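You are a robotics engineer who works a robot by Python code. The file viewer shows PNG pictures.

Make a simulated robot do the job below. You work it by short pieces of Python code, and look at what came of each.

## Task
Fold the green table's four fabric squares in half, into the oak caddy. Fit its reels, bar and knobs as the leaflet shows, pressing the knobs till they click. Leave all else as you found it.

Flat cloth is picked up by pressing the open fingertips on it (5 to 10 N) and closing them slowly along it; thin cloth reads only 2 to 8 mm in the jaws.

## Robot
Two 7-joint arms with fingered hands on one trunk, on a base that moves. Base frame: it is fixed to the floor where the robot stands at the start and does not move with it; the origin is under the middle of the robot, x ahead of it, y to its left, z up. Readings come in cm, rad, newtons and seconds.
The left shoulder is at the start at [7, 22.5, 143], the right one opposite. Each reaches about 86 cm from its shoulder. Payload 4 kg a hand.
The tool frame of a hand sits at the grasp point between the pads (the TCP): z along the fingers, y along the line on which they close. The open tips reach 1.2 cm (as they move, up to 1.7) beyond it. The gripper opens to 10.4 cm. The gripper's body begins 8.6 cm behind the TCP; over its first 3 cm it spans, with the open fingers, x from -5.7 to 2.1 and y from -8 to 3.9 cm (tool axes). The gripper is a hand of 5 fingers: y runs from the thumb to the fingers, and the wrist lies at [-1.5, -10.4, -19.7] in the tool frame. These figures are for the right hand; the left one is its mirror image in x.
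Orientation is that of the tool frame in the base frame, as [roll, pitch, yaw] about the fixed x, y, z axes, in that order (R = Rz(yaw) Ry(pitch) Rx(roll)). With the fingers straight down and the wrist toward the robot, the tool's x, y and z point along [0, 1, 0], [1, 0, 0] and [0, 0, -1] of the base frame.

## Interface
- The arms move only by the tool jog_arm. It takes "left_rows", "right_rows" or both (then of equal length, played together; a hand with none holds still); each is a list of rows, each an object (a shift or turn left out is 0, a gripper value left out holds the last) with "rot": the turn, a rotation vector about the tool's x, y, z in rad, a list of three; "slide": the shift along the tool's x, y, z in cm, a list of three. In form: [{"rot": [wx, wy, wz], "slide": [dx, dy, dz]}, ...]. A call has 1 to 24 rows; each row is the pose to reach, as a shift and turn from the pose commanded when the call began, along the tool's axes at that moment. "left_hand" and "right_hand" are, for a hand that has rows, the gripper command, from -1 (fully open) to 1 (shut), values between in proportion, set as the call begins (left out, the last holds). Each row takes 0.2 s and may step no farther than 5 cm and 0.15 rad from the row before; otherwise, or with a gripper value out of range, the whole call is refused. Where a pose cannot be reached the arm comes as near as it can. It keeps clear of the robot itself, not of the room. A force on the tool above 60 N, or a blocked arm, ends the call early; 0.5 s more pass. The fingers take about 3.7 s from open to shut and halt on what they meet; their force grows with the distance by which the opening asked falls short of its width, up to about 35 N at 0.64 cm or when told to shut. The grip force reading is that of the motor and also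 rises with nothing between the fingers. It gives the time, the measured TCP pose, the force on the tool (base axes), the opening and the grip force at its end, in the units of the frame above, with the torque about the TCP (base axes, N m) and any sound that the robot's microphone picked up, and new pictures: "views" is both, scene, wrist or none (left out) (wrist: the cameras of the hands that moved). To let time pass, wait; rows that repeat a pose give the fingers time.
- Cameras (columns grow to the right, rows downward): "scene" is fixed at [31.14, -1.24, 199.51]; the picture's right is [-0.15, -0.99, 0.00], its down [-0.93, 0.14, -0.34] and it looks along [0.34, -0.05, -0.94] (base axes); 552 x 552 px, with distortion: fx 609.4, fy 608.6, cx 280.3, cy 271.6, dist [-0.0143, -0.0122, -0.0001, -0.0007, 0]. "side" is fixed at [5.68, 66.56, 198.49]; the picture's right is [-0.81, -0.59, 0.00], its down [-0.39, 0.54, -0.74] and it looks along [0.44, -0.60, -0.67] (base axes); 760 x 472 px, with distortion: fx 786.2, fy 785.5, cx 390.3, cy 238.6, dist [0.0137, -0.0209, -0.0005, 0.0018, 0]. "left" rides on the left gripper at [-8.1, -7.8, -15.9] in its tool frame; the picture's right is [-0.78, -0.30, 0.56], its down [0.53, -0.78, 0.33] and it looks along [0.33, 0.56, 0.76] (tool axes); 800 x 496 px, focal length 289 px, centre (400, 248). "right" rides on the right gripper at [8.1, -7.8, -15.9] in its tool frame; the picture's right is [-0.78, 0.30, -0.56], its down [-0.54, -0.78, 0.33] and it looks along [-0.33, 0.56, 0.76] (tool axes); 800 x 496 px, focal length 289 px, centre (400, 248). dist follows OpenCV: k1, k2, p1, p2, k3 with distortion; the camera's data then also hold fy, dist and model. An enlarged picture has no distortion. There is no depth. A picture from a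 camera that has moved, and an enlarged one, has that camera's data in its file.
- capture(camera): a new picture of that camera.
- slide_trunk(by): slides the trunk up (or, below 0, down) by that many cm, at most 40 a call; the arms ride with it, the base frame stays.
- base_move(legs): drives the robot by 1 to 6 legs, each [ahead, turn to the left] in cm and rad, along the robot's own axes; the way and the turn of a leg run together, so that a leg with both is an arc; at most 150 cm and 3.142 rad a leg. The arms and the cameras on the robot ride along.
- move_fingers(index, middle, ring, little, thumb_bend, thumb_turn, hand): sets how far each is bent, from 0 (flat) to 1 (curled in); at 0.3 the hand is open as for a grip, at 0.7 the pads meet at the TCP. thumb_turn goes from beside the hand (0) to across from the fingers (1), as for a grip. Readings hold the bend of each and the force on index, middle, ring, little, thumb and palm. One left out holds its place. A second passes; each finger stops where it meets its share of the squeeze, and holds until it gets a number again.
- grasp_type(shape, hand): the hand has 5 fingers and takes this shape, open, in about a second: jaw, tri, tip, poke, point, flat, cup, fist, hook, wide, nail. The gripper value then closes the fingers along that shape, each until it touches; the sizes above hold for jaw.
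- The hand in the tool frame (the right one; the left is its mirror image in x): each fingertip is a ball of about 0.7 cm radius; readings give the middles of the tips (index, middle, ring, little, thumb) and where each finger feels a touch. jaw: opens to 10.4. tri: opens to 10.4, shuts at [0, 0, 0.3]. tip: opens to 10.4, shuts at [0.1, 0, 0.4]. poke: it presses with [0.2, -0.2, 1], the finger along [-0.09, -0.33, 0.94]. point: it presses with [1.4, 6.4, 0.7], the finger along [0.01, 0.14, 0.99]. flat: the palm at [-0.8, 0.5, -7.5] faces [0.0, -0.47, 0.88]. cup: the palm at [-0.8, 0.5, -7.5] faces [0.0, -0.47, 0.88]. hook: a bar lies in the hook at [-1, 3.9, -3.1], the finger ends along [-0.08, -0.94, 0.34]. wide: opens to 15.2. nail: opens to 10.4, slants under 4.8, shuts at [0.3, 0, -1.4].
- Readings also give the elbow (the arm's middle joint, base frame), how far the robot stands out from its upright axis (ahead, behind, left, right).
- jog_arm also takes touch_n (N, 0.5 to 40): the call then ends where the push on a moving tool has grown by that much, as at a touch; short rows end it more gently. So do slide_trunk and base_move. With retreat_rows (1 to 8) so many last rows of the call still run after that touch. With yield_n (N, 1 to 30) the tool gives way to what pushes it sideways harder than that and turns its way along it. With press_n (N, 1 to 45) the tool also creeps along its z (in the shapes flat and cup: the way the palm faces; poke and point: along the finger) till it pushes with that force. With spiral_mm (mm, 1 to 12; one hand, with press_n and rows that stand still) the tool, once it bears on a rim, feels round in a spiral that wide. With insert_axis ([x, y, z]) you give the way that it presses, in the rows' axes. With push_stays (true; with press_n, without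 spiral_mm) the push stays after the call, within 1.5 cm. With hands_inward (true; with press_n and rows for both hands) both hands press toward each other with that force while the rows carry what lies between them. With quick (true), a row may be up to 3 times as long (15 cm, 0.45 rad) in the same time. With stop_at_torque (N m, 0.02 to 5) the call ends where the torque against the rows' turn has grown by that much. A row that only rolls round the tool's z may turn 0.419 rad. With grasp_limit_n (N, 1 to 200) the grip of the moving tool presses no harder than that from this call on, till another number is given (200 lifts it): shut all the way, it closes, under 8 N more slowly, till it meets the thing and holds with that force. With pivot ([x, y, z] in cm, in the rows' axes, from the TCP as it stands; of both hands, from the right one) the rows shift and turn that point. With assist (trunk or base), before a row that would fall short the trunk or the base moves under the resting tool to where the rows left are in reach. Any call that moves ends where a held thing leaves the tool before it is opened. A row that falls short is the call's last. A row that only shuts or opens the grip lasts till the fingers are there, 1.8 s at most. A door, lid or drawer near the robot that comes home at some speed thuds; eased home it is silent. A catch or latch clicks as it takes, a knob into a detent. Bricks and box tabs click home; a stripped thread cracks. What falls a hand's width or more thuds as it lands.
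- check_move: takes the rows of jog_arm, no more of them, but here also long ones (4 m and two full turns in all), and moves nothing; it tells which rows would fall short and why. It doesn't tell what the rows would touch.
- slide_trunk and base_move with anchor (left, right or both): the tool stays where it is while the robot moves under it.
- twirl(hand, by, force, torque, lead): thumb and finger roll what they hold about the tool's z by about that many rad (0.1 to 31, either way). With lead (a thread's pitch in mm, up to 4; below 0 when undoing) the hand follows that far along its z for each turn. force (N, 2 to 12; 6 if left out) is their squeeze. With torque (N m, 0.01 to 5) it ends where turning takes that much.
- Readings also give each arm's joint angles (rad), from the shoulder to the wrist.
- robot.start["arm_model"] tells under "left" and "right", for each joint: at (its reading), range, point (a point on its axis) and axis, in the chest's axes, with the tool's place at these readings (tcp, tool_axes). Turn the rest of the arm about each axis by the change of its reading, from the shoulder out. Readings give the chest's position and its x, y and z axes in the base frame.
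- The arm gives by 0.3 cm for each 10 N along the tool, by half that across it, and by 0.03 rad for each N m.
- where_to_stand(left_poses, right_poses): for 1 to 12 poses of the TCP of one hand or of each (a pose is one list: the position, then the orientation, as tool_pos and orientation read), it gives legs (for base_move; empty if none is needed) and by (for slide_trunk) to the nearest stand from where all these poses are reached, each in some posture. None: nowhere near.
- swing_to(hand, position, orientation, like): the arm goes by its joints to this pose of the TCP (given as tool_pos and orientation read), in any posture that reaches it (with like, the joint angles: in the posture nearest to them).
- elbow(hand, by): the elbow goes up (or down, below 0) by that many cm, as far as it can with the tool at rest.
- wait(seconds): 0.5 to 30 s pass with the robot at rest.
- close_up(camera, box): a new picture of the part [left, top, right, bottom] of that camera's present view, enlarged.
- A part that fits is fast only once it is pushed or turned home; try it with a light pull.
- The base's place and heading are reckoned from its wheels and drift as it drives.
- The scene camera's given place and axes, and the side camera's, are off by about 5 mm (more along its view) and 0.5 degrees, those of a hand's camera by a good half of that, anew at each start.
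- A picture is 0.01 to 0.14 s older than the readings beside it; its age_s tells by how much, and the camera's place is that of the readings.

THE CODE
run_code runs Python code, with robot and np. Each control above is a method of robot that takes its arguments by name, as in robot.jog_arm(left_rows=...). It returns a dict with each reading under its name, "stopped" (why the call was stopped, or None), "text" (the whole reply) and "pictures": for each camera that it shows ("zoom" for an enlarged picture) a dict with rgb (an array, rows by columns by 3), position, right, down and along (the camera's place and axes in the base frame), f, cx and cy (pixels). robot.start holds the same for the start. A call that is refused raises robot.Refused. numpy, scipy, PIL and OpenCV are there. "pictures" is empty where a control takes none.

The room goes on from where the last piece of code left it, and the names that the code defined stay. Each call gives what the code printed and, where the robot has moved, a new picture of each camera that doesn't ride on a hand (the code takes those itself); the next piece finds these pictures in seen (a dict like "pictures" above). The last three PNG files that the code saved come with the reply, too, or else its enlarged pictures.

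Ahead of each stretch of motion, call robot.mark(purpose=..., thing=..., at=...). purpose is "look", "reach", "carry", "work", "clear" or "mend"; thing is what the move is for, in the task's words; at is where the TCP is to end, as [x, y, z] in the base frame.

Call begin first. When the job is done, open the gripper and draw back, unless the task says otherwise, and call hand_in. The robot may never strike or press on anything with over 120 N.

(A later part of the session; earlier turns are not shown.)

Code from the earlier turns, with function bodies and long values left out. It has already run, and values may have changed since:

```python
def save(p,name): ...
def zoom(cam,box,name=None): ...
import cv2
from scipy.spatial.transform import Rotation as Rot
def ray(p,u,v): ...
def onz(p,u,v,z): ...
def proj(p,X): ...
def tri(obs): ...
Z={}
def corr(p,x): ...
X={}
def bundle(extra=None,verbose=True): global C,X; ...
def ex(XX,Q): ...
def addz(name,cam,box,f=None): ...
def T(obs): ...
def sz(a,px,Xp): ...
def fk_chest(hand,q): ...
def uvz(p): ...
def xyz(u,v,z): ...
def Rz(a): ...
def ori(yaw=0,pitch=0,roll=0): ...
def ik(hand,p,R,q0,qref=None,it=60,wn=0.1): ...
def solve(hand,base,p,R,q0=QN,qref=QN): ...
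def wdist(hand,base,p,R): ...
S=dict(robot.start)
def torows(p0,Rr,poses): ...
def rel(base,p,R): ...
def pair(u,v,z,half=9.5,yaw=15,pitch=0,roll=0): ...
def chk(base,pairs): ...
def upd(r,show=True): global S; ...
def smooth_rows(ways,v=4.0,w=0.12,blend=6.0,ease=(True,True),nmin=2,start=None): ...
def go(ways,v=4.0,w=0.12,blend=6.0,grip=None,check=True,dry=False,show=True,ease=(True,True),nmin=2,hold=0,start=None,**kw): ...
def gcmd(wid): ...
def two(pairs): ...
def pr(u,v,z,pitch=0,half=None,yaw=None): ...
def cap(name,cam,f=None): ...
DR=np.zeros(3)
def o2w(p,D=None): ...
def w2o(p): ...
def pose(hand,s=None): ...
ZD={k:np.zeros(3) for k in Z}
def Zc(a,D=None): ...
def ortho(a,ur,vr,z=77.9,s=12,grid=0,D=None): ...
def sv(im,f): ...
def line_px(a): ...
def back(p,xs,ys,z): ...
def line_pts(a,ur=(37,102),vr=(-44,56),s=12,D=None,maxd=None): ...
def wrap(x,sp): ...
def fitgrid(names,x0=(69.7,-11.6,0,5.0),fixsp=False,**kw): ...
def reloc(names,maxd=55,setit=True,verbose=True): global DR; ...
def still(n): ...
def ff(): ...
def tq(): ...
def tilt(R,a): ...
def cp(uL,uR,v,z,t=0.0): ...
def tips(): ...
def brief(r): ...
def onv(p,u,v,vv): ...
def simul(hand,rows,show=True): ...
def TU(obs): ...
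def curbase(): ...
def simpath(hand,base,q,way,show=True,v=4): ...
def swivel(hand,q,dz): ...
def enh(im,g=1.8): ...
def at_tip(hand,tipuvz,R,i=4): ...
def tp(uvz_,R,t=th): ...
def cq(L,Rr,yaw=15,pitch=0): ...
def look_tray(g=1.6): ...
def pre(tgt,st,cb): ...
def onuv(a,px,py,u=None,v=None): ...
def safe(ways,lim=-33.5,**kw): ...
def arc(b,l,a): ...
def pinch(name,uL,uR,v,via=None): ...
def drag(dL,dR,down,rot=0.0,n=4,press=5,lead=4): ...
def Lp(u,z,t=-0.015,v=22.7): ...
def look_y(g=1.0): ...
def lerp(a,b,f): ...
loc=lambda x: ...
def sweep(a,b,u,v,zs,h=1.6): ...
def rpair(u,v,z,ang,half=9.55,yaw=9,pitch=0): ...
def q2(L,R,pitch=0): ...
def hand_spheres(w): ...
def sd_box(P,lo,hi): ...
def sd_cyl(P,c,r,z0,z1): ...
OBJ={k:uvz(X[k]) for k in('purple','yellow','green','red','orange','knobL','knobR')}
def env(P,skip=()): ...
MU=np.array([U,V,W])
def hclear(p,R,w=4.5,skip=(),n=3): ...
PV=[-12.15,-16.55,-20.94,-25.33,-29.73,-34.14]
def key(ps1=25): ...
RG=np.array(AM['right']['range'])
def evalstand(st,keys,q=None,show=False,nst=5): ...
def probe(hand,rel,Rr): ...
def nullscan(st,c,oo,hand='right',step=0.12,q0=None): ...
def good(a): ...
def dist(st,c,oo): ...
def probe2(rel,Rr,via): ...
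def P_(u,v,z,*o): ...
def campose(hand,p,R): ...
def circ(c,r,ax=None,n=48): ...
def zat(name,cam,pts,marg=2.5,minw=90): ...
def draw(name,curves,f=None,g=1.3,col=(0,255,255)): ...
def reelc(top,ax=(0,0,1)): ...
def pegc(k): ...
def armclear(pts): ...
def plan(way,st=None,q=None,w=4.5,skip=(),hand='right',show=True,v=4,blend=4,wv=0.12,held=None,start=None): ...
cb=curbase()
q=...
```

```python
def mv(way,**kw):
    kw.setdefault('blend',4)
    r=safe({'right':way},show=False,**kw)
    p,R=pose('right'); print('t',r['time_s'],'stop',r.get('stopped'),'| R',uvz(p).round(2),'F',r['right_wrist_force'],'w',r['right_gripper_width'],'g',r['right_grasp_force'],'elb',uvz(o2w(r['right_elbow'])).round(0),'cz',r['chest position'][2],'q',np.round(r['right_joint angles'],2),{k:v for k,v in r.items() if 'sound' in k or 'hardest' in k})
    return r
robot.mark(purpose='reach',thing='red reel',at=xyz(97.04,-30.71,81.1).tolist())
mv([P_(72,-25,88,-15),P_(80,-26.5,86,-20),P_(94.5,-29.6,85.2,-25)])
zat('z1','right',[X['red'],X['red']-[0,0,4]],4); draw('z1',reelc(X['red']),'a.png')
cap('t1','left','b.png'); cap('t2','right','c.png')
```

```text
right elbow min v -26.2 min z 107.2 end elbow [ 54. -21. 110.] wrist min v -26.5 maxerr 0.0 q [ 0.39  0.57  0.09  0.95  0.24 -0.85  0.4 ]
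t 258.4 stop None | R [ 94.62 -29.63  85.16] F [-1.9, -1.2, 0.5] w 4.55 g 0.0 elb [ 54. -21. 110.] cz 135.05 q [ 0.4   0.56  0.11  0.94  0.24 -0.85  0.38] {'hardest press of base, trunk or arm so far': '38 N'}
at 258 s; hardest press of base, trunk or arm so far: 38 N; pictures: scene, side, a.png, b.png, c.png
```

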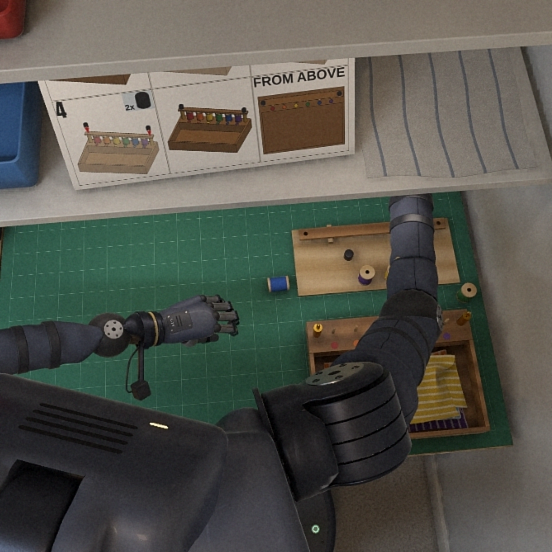

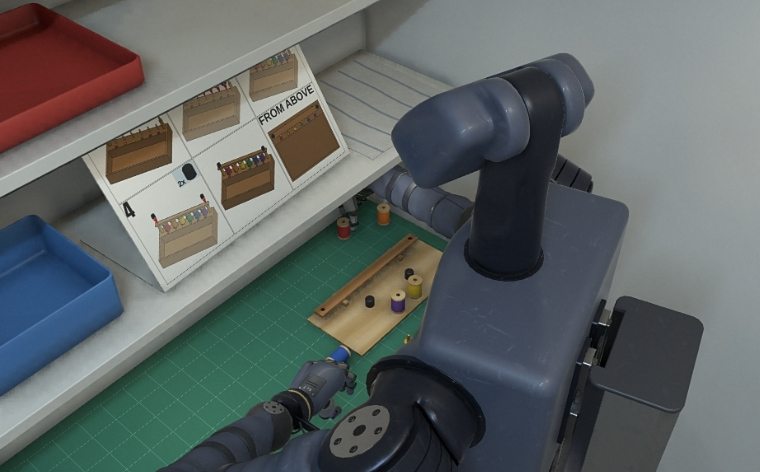

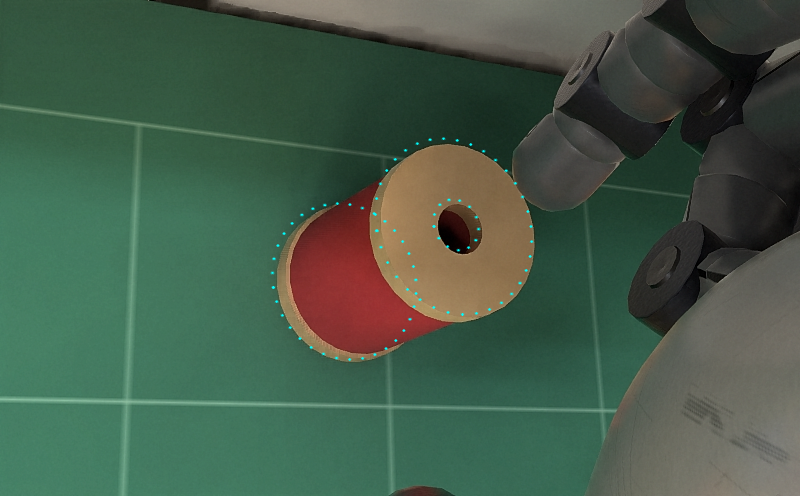

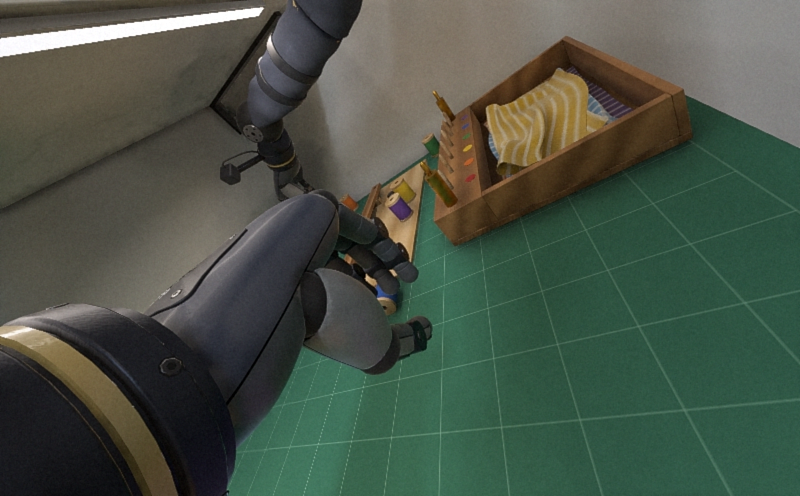

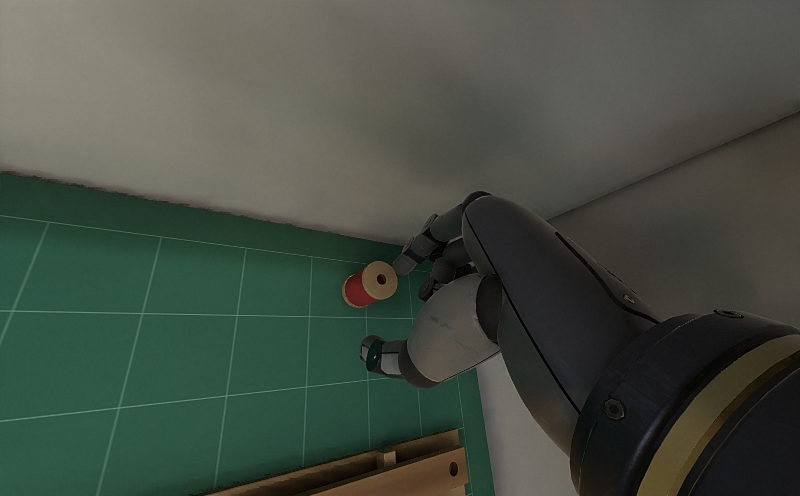

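```python
c=uvz(onz(Zc('z1'),460,229,82.06)); print(c.round(2)); X['red']=xyz(*c)
robot.mark(purpose='reach',thing='red reel',at=xyz(c[0],c[1],81.1).tolist())
mv([P_(c[0]-0.1,c[1]+0.05,84.0,-25),P_(c[0],c[1],81.1,-25)],v=2,blend=1.2)
def shut(n=5,lim=8,**kw):
    r=upd(robot.jog_arm(right_rows=still(n),right_hand=1,grasp_limit_n=lim,**kw),False)
    print('t',r['time_s'],r.get('stopped'),uvz(pose('right')[0]).round(2),'w',r['right_gripper_width'],'g',r['right_grasp_force'],'F',r['right_wrist_force'],'tips',r['right_fingertips'][0],r['right_fingertips'][4],'ff',r['right_finger forces']); return r
shut(1)
zat('z1','right',[X['red'],X['red']-[0,0,4]],3.5); draw('z1',reelc(X['red']),'a.png')
```

```text
[ 96.96 -30.77  82.06]
right elbow min v -20.9 min z 110.5 end elbow [ 60. -19. 113.] wrist min v -27.7 maxerr 0.0 q [ 0.64  0.53  0.05  0.46  0.24 -0.58  0.26]
t 259.8 stop None | R [ 97.   -30.81  81.19] F [-1.6, 0.4, 0.8] w 4.55 g 0.1 elb [ 60. -19. 113.] cz 135.05 q [ 0.64  0.53  0.06  0.46  0.24 -0.58  0.26] {'hardest press of base, trunk or arm so far': '38 N'}
t 261.3 None [ 96.93 -30.8   81.16] w 2.31 g 7.7 F [-1.7, 0.5, 0.8] tips [0.0, 1.77, 0.38] [0.0, -2.11, 0.33] ff [7.4, 0.0, 0.0, 0.1, 7.3, 0.0]
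at 261 s; hardest press of base, trunk or arm so far: 38 N; pictures: scene, side, a.png
```

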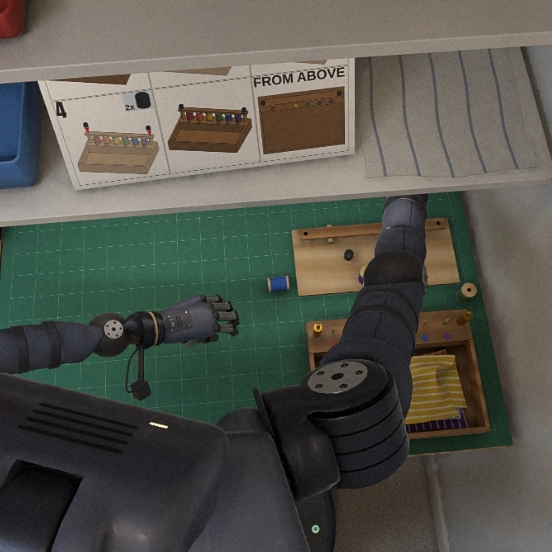

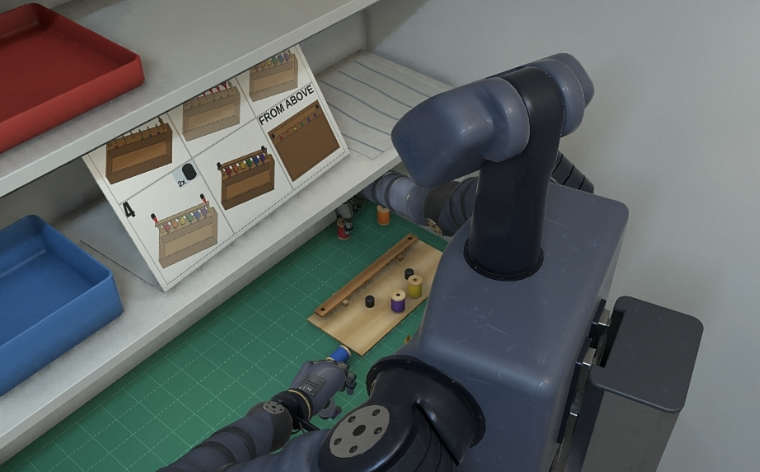

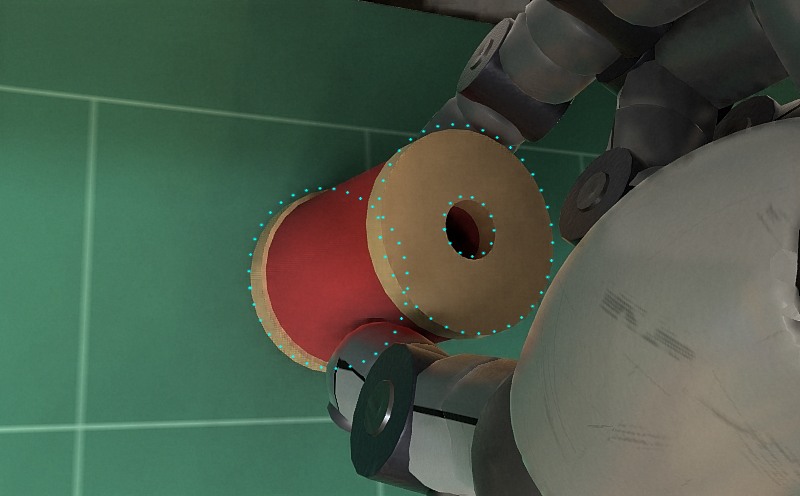

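```python
H={}
def inhand(top,ax=(0,0,1)):
    p,R=pose('right'); H['top']=R.T@(top-p); H['ax']=R.T@np.array(ax,float); print('in hand',H['top'].round(2),H['ax'].round(3))
def held_now():
    p,R=pose('right'); return p+R@H['top'],R@H['ax']
def held_sph(L=4.2,r=1.55): return np.array([[*(H['top']-H['ax']*t),r] for t in(1.2,L-1.2)])
def put(top,yaw):
    """hand pose that has the held thing upright with its top centre at top (world)"""
    R=ori(yaw,*H['lean']); a=R@H['ax']; k=np.cross(a,[0,0,1]); R=Rot.from_rotvec(k*np.arcsin(min(1,np.linalg.norm(k)))/max(np.linalg.norm(k),1e-9)).as_matrix()@R
    return top-R@H['top'],R
inhand(onz(Zc('z1'),470,229,82.06)); H['lean']=(0,0); del OBJ['red']
way=[P_(96.6,-30.5,84.5,-25),P_(92,-27.5,86,-20),P_(79,-18,87,0),P_(69,-13.5,92,18),put(X['p1']+[0,0,4.2+1.3],22)]
plan(way,w=2.8,held=held_sph(),v=3.5)
robot.mark(purpose='carry',thing='red reel',at=way[-1][0].tolist())
mv(way,v=3.5)
t,a=held_now(); zat('z1','right',[t,X['p1']-[0,0,3]],3); draw('z1',reelc(t,a)+pegc('p1')+pegc('p2')+[circ(X['dred'],.7,n=16)],'a.png')
zat('z2','left',[t,X['p1']-[0,0,3]],3); draw('z2',reelc(t,a)+pegc('p1')+pegc('p2'),'b.png')
```

```text
in hand [ 0.01 -0.02 -0.9 ] [-0.005 -0.    -1.   ]
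15 rows err 0.00 hand (2.0, 'back', 'iPIP') arm (1.8, 'lamp', 'fore') jmargin (0.22, 4) q2min 0.54 elb [ 23. -30. 116.] q [-0.86  0.57  0.26  2.29  0.51 -0.81  0.08] held (0.8, 'table')
right elbow min v -30.1 min z 107.3 end elbow [ 23. -30. 116.] wrist min v -27.6 maxerr 0.0 q [-0.86  0.57  0.26  2.29  0.51 -0.81  0.08]
t 264.8 stop None | R [ 60.48 -12.13  90.37] F [-0.9, -0.2, -0.3] w 2.51 g 7.7 elb [ 24. -30. 116.] cz 135.11 q [-0.86  0.58  0.24  2.29  0.49 -0.8   0.11] {'hardest press of base, trunk or arm so far': '38 N'}
at 265 s; hardest press of base, trunk or arm so far: 38 N; pictures: scene, side, a.png, b.png
```

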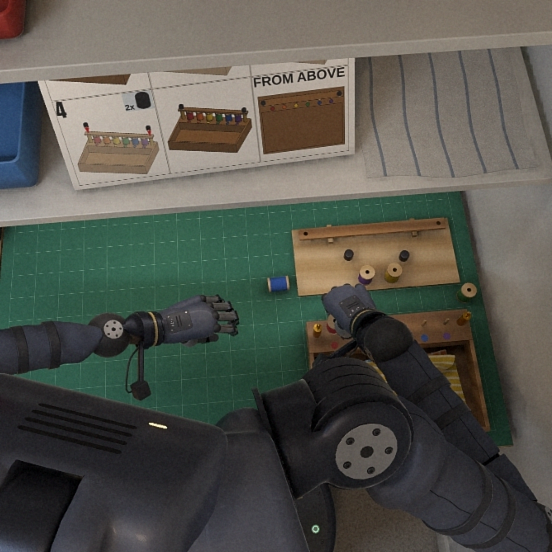

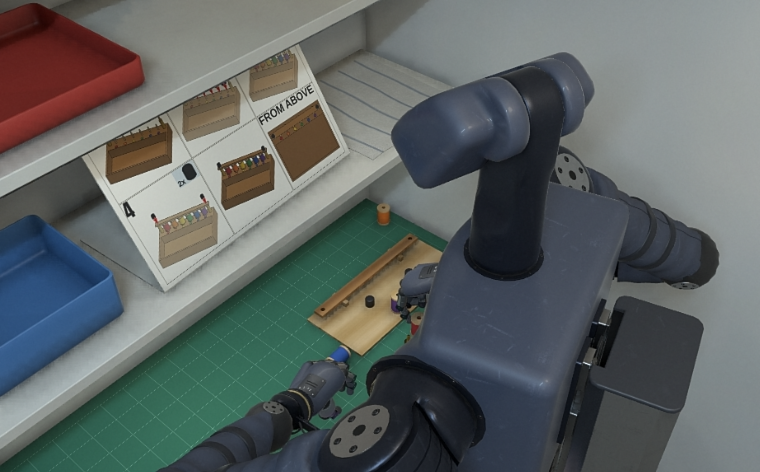

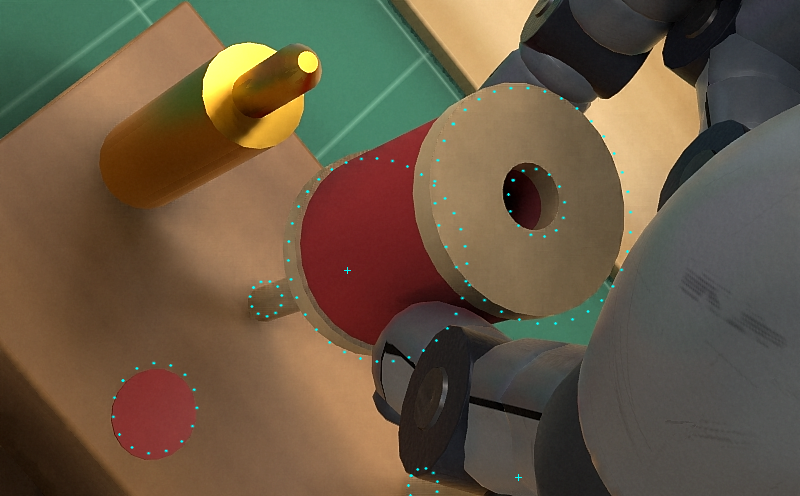

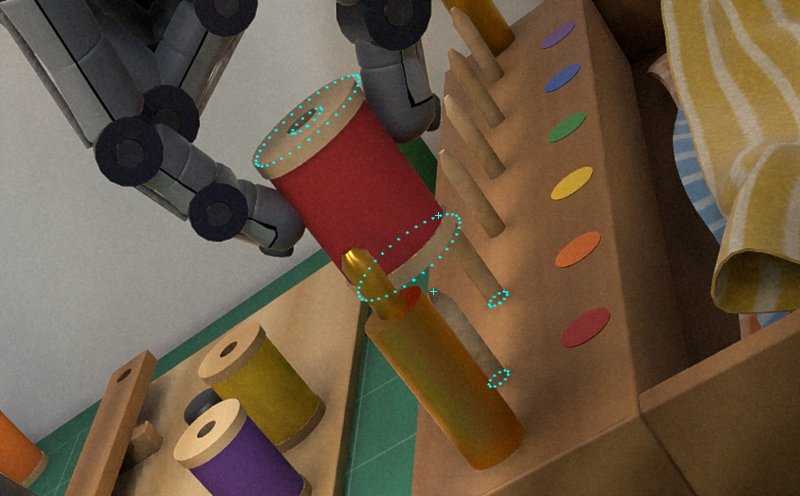

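```python
t,a=held_now(); inhand(onz(Zc('z1'),531,196,t[2]),a)
pg=onz(Zc('z1'),268,301,82.89); print('peg',uvz(pg).round(2))
def seat(pg,yaw,dz=0.0,touch=6):
    top=np.array([pg[0],pg[1],82.89+4.2+dz])
    way=[put(top+[0,0,3.5],yaw),put(top,yaw)]
    return mv(way,v=0.9,blend=0.5,touch_n=touch)
robot.mark(purpose='carry',thing='red reel',at=put(np.array([pg[0],pg[1],87.09]),22)[0].tolist())
seat(pg,22)
t,a=held_now(); zat('z1','right',[t,X['p1']-[0,0,3]],3); draw('z1',reelc(t,a),'a.png')
zat('z2','left',[t,X['p1']-[0,0,3]],3); draw('z2',reelc(t,a),'b.png')
```

```text
in hand [ 0.12  0.01 -0.9 ] [-0.005 -0.    -1.   ]
peg [ 60.46 -12.21  82.89]
right elbow min v -30.0 min z 114.6 end elbow [ 24. -29. 115.] wrist min v -17.5 maxerr 0.0 q [-0.82  0.56  0.17  2.16  0.47 -0.7   0.07]
t 267.1 stop None | R [ 60.49 -12.28  86.19] F [0.3, -0.7, 0.5] w 2.51 g 8.1 elb [ 24. -29. 115.] cz 135.11 q [-0.82  0.56  0.17  2.16  0.46 -0.7   0.07] {'hardest press of base, trunk or arm so far': '38 N'}
at 267 s; hardest press of base, trunk or arm so far: 38 N; pictures: scene, side, a.png, b.png
```

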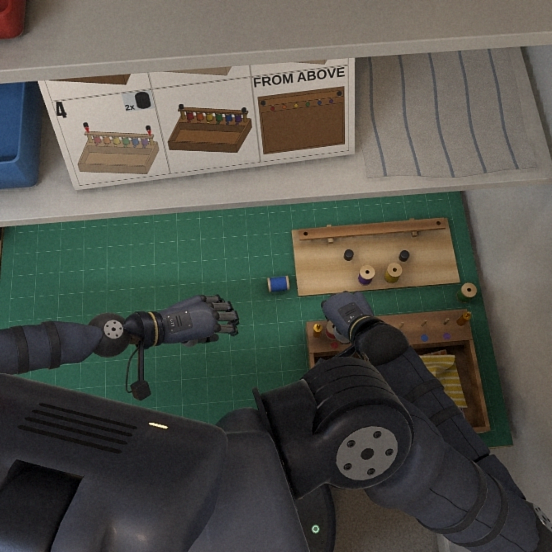

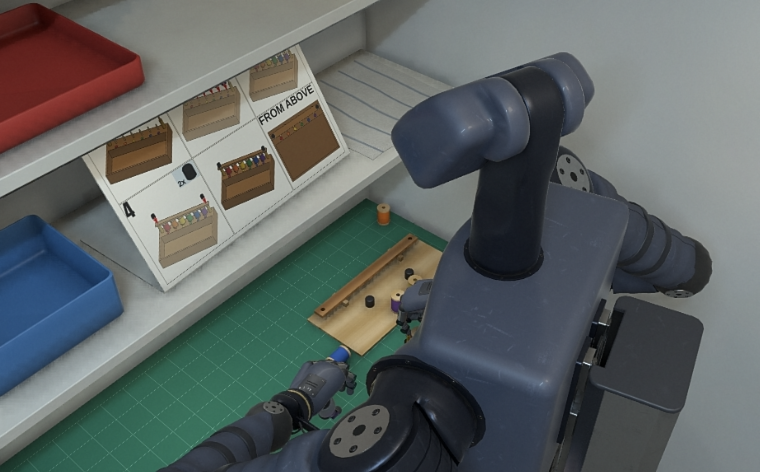

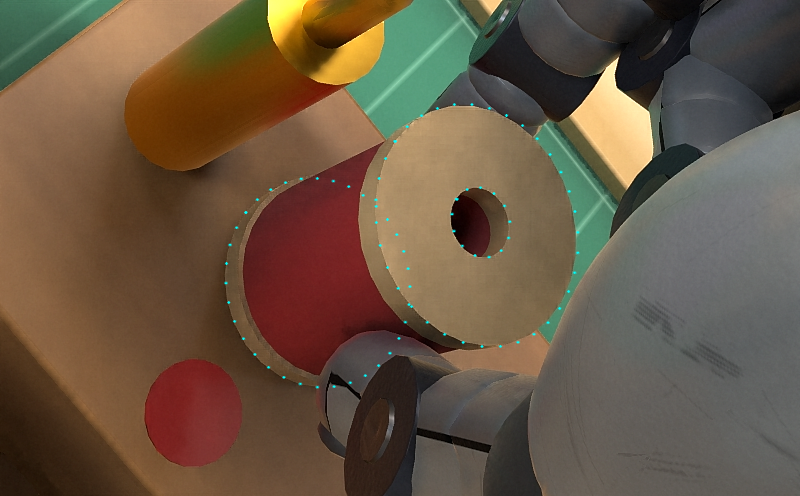

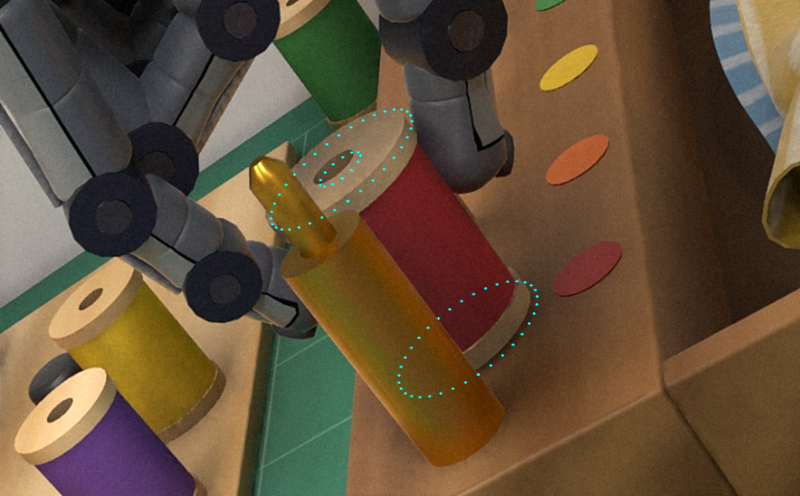

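```python
def release(thing,w=4.4,up=3.2,d=(0,0),nh=2):
    p,R=pose('right'); tg=p+xyz(d[0],d[1],up)
    robot.mark(purpose='clear',thing=thing,at=tg.tolist())
    poses=[(p,R)]*nh+[(p+(tg-p)*f,R) for f in(0.12,0.45,0.8,1)]
    r=upd(robot.jog_arm(right_rows=torows(p,R,poses),right_hand=gcmd(w)),False)
    print('released t',r['time_s'],r.get('stopped'),uvz(pose('right')[0]).round(2),'w',r['right_gripper_width'],{k:v for k,v in r.items() if 'sound' in k})
release('red reel'); OBJ['red']=np.array([60.46,PV[0],87.09])
zat('z2','left',[xyz(*OBJ['red']),X['p1']-[0,0,3]],3); draw('z2',reelc(xyz(*OBJ['red'])),'b.png')
way=[P_(66,-18,89.5,10,0,-4),P_(72,-24,88,0,0,-10),P_(79,-29,86,-10,0,-15),P_(90.6,-38.2,85.2,-22,0,-18)]
plan(way,w=4.4,skip=())
robot.mark(purpose='reach',thing='orange reel',at=xyz(93.28,-40.39,81.2).tolist())
mv(way)
zat('z1','right',[X['orange'],X['orange']-[0,0,4]],5); draw('z1',reelc(X['orange']),'a.png'); cap('t2','right','c.png')
```

```text
released t 269.5 None [ 60.49 -12.25  89.35] w 4.33 {}
12 rows err 0.00 hand (1.5, 'red', 'ttip') arm (2.4, 'lamp', 'fore') jmargin (0.27, 4) q2min 0.56 elb [ 53. -23. 111.] q [ 0.34  0.62  0.11  0.93  0.05 -0.87  0.3 ]
right elbow min v -29.6 min z 107.7 end elbow [ 53. -23. 111.] wrist min v -30.0 maxerr 0.0 q [ 0.34  0.62  0.11  0.93  0.05 -0.87  0.3 ]
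t 272.2 stop None | R [ 90.66 -38.21  85.21] F [-2.8, 0.1, 0.0] w 4.33 g 0.1 elb [ 53. -23. 110.] cz 135.11 q [ 0.34  0.61  0.12  0.94  0.05 -0.87  0.29] {'hardest press of base, trunk or arm so far': '38 N'}
at 272 s; hardest press of base, trunk or arm so far: 38 N; pictures: scene, side, b.png, a.png, c.png
```

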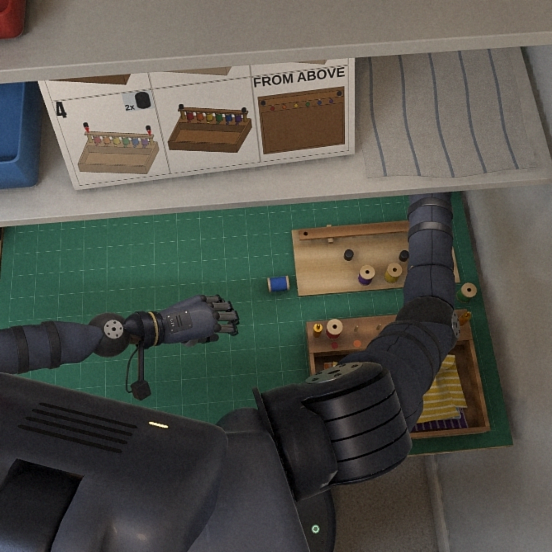

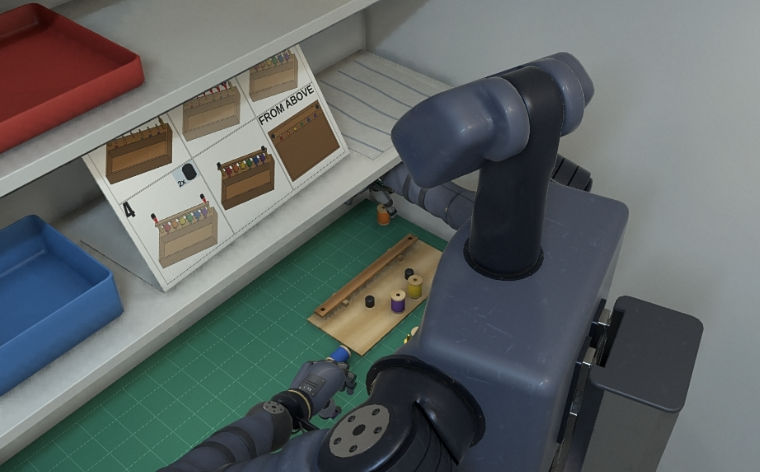

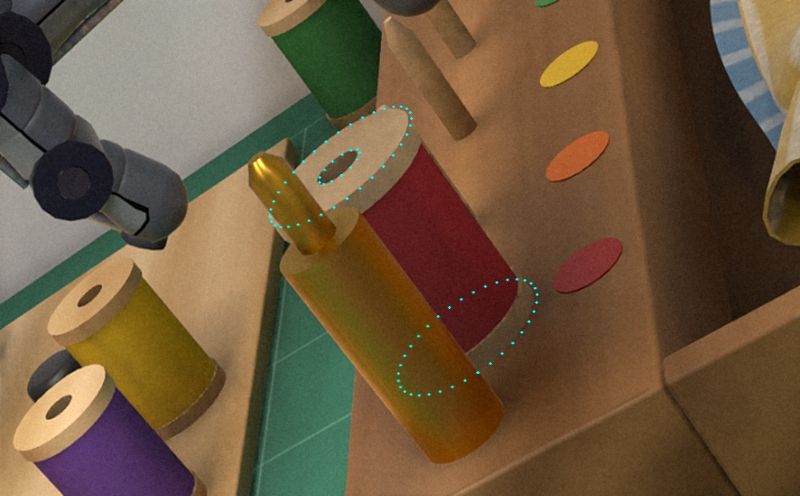

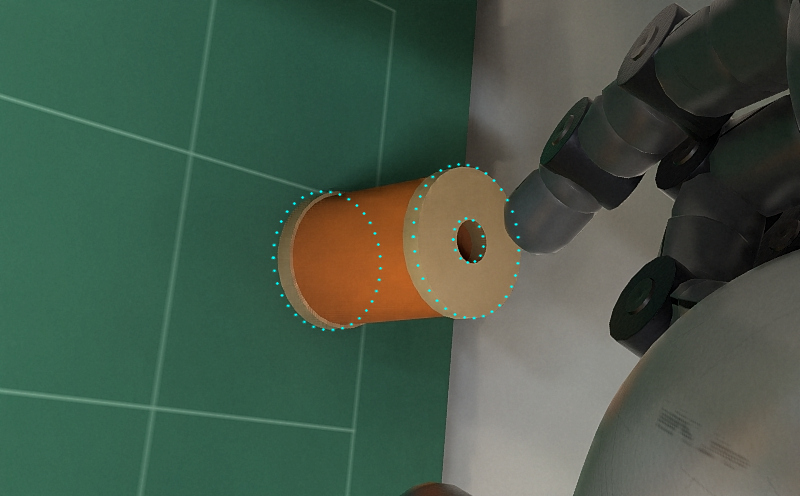

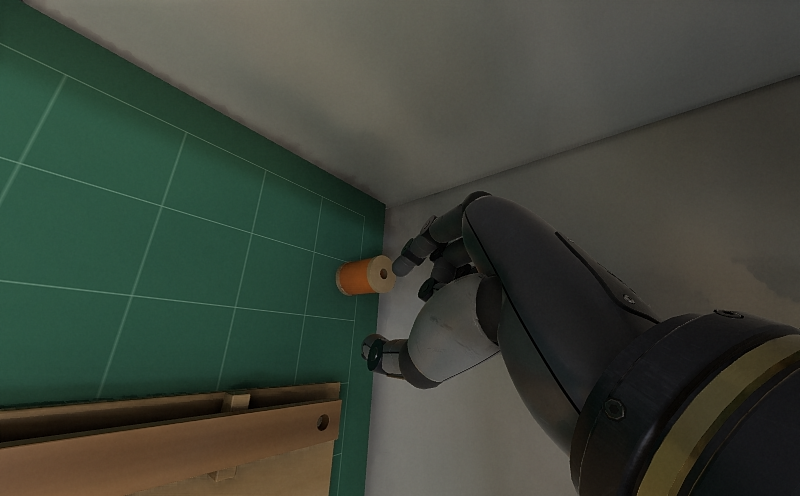

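```python
def gpose(top,o,depth=1.25):
    R=ori(*o); return top-[0,0,depth]-R@[0,0,0.35],R
def grab(name,top,o,w=4.4,depth=1.25):
    g=gpose(top,o,depth); way=[(g[0]+[0,0,2.9]+(pose('right')[0]-g[0])*[0.04,0.04,0],g[1]),g]
    plan(way,w=w,skip=(name,),v=2,blend=1.2)
    robot.mark(purpose='reach',thing=name+' reel',at=g[0].tolist())
    r=mv(way,v=2,blend=1.2)
    if r.get('stopped'): return
    shut(1); X[name]=top
    zat('z1','right',[top,top-[0,0,4]],3.5); draw('z1',reelc(top),'a.png')
c=onz(Zc('z1'),472,241,82.06); print(uvz(c).round(2))
grab('orange',c,(-22,0,-18))
```

```text
[ 93.3  -40.53  82.06]
5 rows err 0.00 hand (1.5, 'wall', 'lPIP') arm (1.1, 'lamp', 'fore') jmargin (0.21, 4) q2min 0.60 elb [ 61. -20. 116.] q [ 0.71  0.6   0.02  0.24 -0.03 -0.49  0.24]
right elbow min v -23.0 min z 110.9 end elbow [ 61. -20. 116.] wrist min v -32.2 maxerr 0.0 q [ 0.71  0.6   0.02  0.25 -0.03 -0.49  0.24]
t 273.7 stop None | R [ 93.36 -40.45  81.2 ] F [-0.4, 0.1, 1.9] w 4.36 g 0.0 elb [ 61. -21. 115.] cz 135.11 q [ 0.7   0.6   0.03  0.28 -0.04 -0.5   0.25] {'hardest press of base, trunk or arm so far': '38 N'}
t 275.2 None [ 93.3  -40.45  81.17] w 2.53 g 6.6 F [-0.5, 0.2, 1.9] tips [0.02, 1.74, 0.41] [0.01, -2.21, 0.29] ff [5.3, 0.0, 0.0, 0.0, 5.2, 0.0]
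at 275 s; hardest press of base, trunk or arm so far: 38 N; pictures: scene, side, a.png
```

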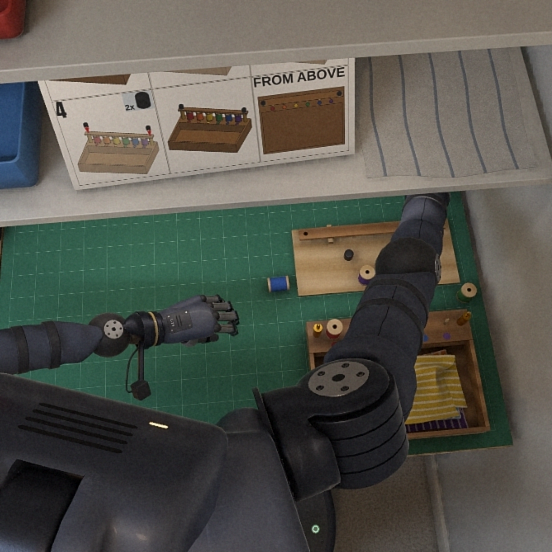

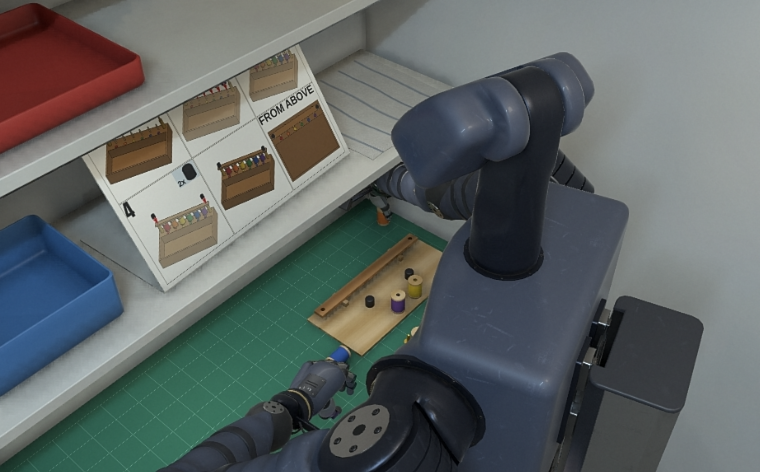

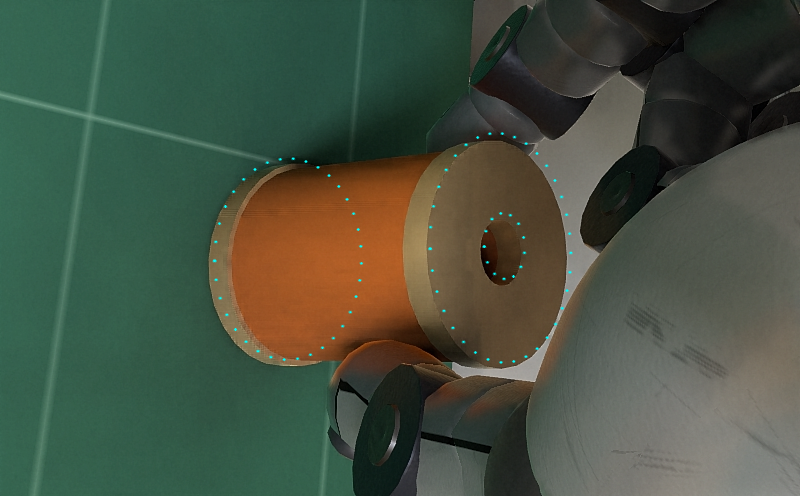

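```python
inhand(onz(Zc('z1'),501,253,82.06)); H['lean']=(0,-18); del OBJ['orange']
def hover(name,pk,pre_,yaw,gap=1.3):
    way=pre_+[put(X[pk]+[0,0,4.2+gap],yaw)]
    q=plan(way,w=2.8,held=held_sph(),v=3.5); plan([put(X[pk]+[0,0,1.14],yaw)],q=q,w=4.4,skip=(pk,))
    robot.mark(purpose='carry',thing=name+' reel',at=way[-1][0].tolist())
    mv(way,v=3.5); look_h(pk)
def look_h(pk):
    t,a=held_now(); zat('z1','right',[t,X[pk]-[0,0,3]],3); draw('z1',reelc(t,a)+pegc(pk),'a.png')
    zat('z2','left',[t,X[pk]-[0,0,3]],3); draw('z2',reelc(t,a)+pegc(pk),'b.png')
hover('orange','p2',[P_(92.8,-40,84.3,-22,0,-18),P_(89,-36.5,86,-18,0,-18),P_(78,-27,87.5,0,0,-18),P_(68.5,-19.5,91.3,14,0,-18)],20)
```

```text
in hand [-0.32 -0.09 -0.83] [-0.313  0.003 -0.95 ]
15 rows err 0.00 hand (1.7, 'wall', 'lPIP') arm (2.1, 'lamp', 'fore') jmargin (0.18, 4) q2min 0.47 elb [ 21. -27. 115.] q [-0.89  0.47  0.22  2.33  0.06 -0.84  0.14] held (0.8, 'table')
3 rows err 0.00 hand (1.7, 'red', 'iDIP') arm (12.7, 'wall', 'elbow') jmargin (0.22, 4) q2min 0.43 elb [ 21. -26. 114.] q [-0.84  0.43  0.16  2.19  0.   -0.73  0.13]
right elbow min v -28.4 min z 108.2 end elbow [ 21. -27. 115.] wrist min v -32.0 maxerr 0.0 q [-0.89  0.47  0.22  2.33  0.06 -0.84  0.14]
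t 278.7 stop None | R [ 60.6  -16.46  90.68] F [-1.9, 1.2, 0.8] w 2.44 g 7.3 elb [ 21. -27. 115.] cz 135.11 q [-0.88  0.47  0.22  2.33  0.08 -0.85  0.13] {'hardest press of base, trunk or arm so far': '38 N'}
at 279 s; hardest press of base, trunk or arm so far: 38 N; pictures: scene, side, a.png, b.png
```

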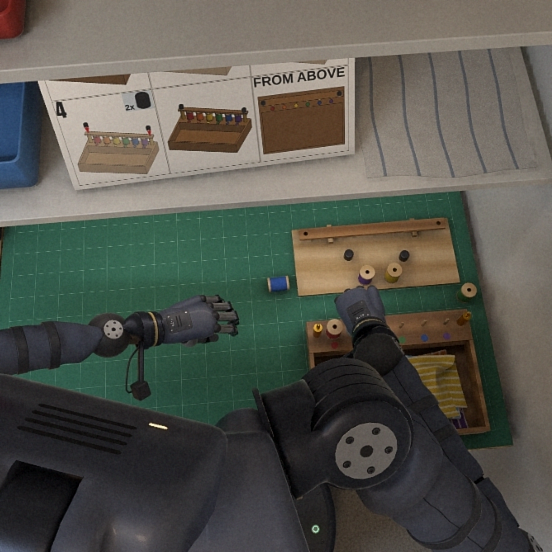

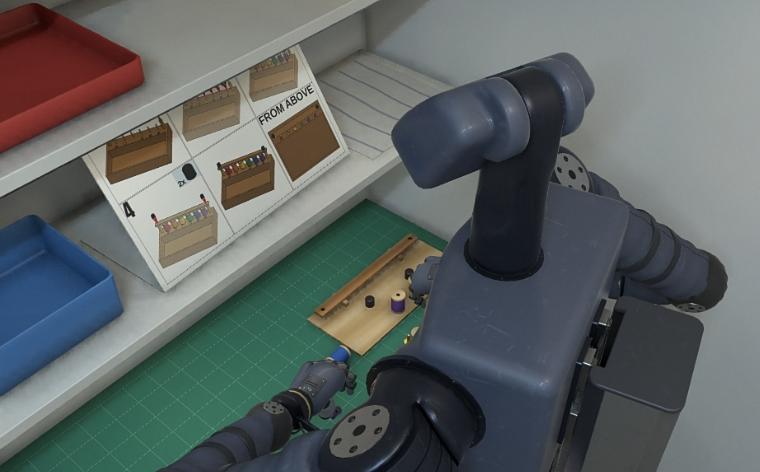

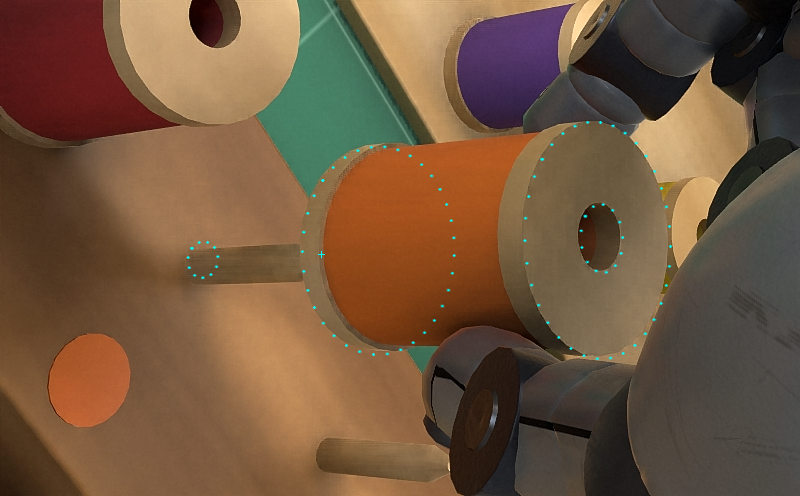

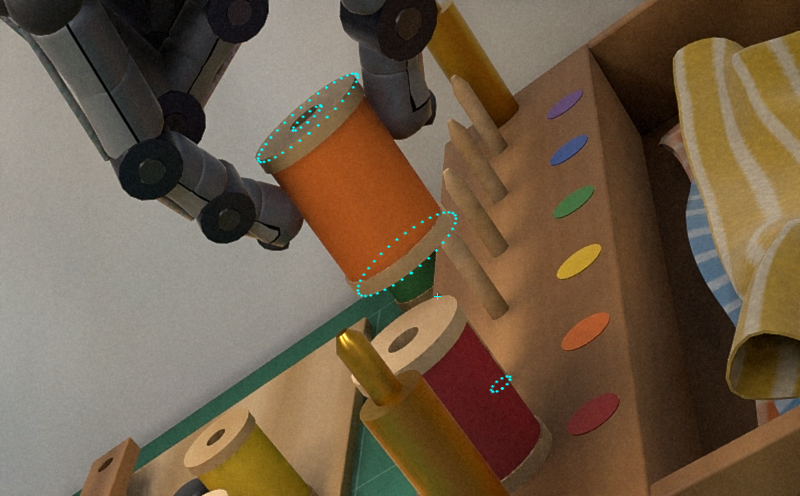

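```python
def place(name,pk,yaw,pgpx,holepx=None):
    t,a=held_now()
    if holepx: inhand(onz(Zc('z1'),*holepx,t[2]),a)
    pg=onz(Zc('z1'),*pgpx,82.89); print('peg',uvz(pg).round(2),'model',uvz(X[pk]).round(2))
    robot.mark(purpose='carry',thing=name+' reel',at=put(np.array([pg[0],pg[1],87.05]),yaw)[0].tolist())
    seat(pg,yaw,-0.06); t,a=held_now(); print('top',uvz(t).round(2))
    zat('z1','right',[t,X[pk]-[0,0,3]],3); draw('z1',reelc(t,a),'a.png')
    OBJ[name]=np.array([*uvz(pg)[:2],87.09])
place('orange','p2',20,(201,266),(600,236))
```

```text
in hand [-0.27 -0.09 -0.85] [-0.313  0.003 -0.95 ]
peg [ 60.39 -16.6   82.89] model [ 60.49 -16.55  85.95]
right elbow min v -27.1 min z 113.6 end elbow [ 21. -26. 114.] wrist min v -15.7 maxerr 0.0 q [-0.84  0.42  0.17  2.19  0.01 -0.73  0.12]
t 281.0 stop None | R [ 60.47 -16.56  86.15] F [-1.9, -0.1, 1.6] w 2.44 g 8.2 elb [ 21. -25. 114.] cz 135.11 q [-0.84  0.41  0.17  2.19  0.01 -0.72  0.12] {'hardest press of base, trunk or arm so far': '38 N'}
top [ 60.39 -16.59  87.04]
at 281 s; hardest press of base, trunk or arm so far: 38 N; pictures: scene, side, a.png
```

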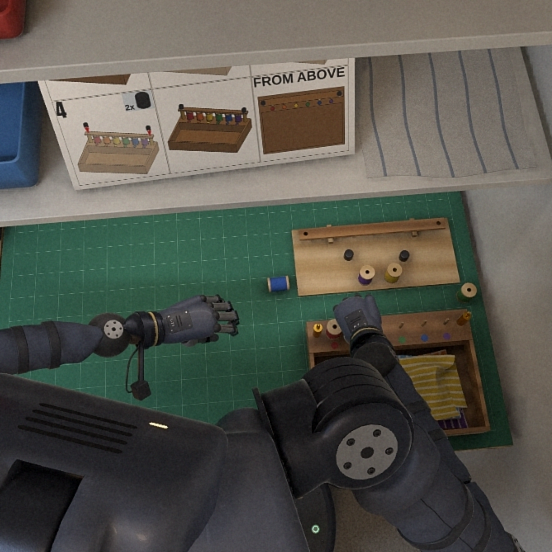

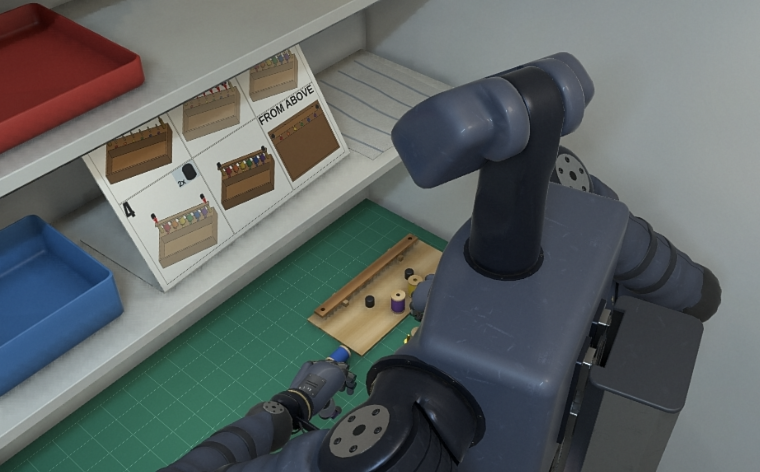

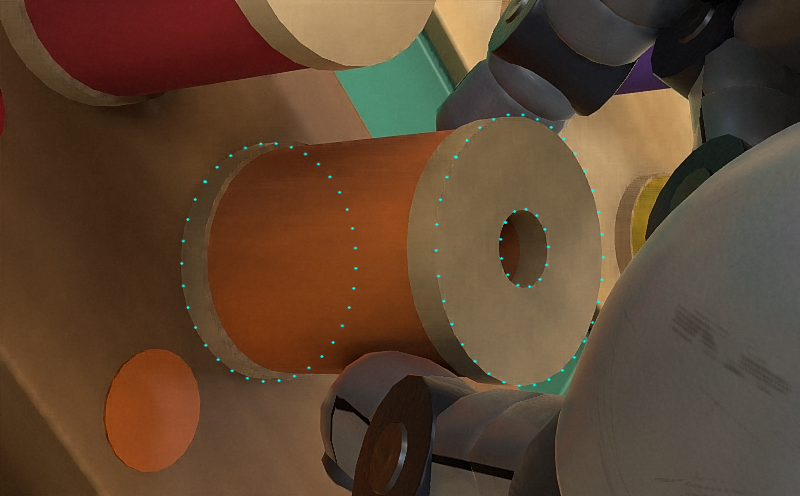

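```python
BL=np.array([72.4,-0.34,79.39]); BR=np.array([72.56,-4.55,79.39]); bax=xyz(*(BR-BL)); bax/=np.linalg.norm(bax)
def bpose(th,dep=1.3,yaw=2.2):
    R=ori(yaw,0,th); return xyz(*BR)-bax*dep-R@[0,0,0.35],R
for th in (25,30,35,40):
    g=bpose(th); print(th,'pick',hclear(*g,4.4,n=3))
    for yw in (0,12,25):
        R=ori(yw,0,th-90); p=xyz(60.46,PV[4],87.09-1.3)-R@[0,0,0.35]; print('    place',yw,hclear(p,R,4.4,('p5',),3))
```

```text
25 pick [(0.8, 'table', 'ttip'), (2.0, 'postL', 'flange'), (2.1, 'board', 'rDIP')]
    place 0 [(0.4, 'caddy', 'cam'), (1.5, 'orange', 'palm'), (1.8, 'p3', 'palm')]
    place 12 [(0.4, 'caddy', 'cam'), (1.2, 'p3', 'palm'), (1.7, 'p4', 'iprox')]
    place 25 [(0.4, 'caddy', 'cam'), (0.9, 'p4', 'iPIP'), (1.4, 'p3', 'iprox')]
30 pick [(0.8, 'table', 'ttip'), (1.6, 'red', 'flange'), (1.8, 'board', 'rDIP')]
    place 0 [(2.1, 'caddy', 'cam'), (2.1, 'p4', 'mDIP'), (2.3, 'orange', 'palm')]
    place 12 [(1.9, 'p3', 'palm'), (1.9, 'p4', 'iPIP'), (2.1, 'caddy', 'cam')]
    place 25 [(1.0, 'p4', 'iPIP'), (1.8, 'p3', 'iprox'), (2.1, 'caddy', 'cam')]
35 pick [(0.8, 'table', 'ttip'), (1.1, 'red', 'flange'), (1.4, 'board', 'lPIP')]
    place 0 [(2.1, 'caddy', 'ttip'), (2.4, 'p4', 'mDIP'), (3.1, 'p3', 'palm')]
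    place 12 [(2.1, 'caddy', 'ttip'), (2.1, 'p4', 'iPIP'), (2.6, 'p3', 'palm')]
    place 25 [(1.2, 'p4', 'iPIP'), (2.1, 'caddy', 'ttip'), (2.2, 'p3', 'iprox')]
40 pick [(0.8, 'board', 'lPIP'), (0.8, 'red', 'flange'), (0.8, 'table', 'ttip')]
    place 0 [(2.1, 'caddy', 'ttip'), (2.6, 'p4', 'mDIP'), (3.8, 'p3', 'palm')]
    place 12 [(2.1, 'caddy', 'ttip'), (2.2, 'p4', 'iPIP'), (3.3, 'p3', 'palm')]
    place 25 [(1.4, 'p4', 'iPIP'), (2.1, 'caddy', 'ttip'), (2.7, 'p3', 'iprox')]
at 281 s; hardest press of base, trunk or arm so far: 38 N; pictures: none, as the robot has not moved
```

```python
release('orange reel')
g=bpose(31)
way=[P_(66,-13.5,90.5,12,0,0),P_(71,-7,88,5,0,20),(g[0]+xyz(0,-0.3,4.5),g[1])]
q=plan(way,w=4.4); plan([g],q=q,w=4.4)
robot.mark(purpose='reach',thing='blue reel',at=g[0].tolist())
mv(way,v=3.5)
zat('z1','right',[xyz(*BL),xyz(*BR)],3.5); draw('z1',reelc(xyz(*BR),bax),'a.png'); cap('t1','left','b.png')
```

```text
released t 283.4 None [ 60.51 -16.56  89.31] w 4.38 {}
10 rows err 0.00 hand (1.3, 'orange', 'ttip') arm (8.0, 'postL', 'fore') jmargin (0.23, 4) q2min 0.45 elb [ 33. -23. 107.] q [-0.36  0.45  0.06  1.78  0.86 -0.68  0.21]
3 rows err 0.00 hand (0.8, 'table', 'ttip') arm (3.8, 'orange', 'fore') jmargin (0.78, 4) q2min 0.43 elb [ 34. -22. 106.] q [-0.31  0.43 -0.01  1.62  0.93 -0.57  0.1 ]
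right elbow min v -28.0 min z 106.6 end elbow [ 33. -23. 107.] wrist min v -16.8 maxerr 0.0 q [-0.36  0.45  0.06  1.78  0.86 -0.68  0.21]
t 285.9 stop None | R [72.48 -3.7  84.19] F [-1.2, 0.7, 0.3] w 4.38 g 0.1 elb [ 33. -23. 107.] cz 135.0 q [-0.36  0.45  0.06  1.78  0.84 -0.68  0.23] {'hardest press of base, trunk or arm so far': '38 N'}
at 286 s; hardest press of base, trunk or arm so far: 38 N; pictures: scene, side, a.png, b.png
```

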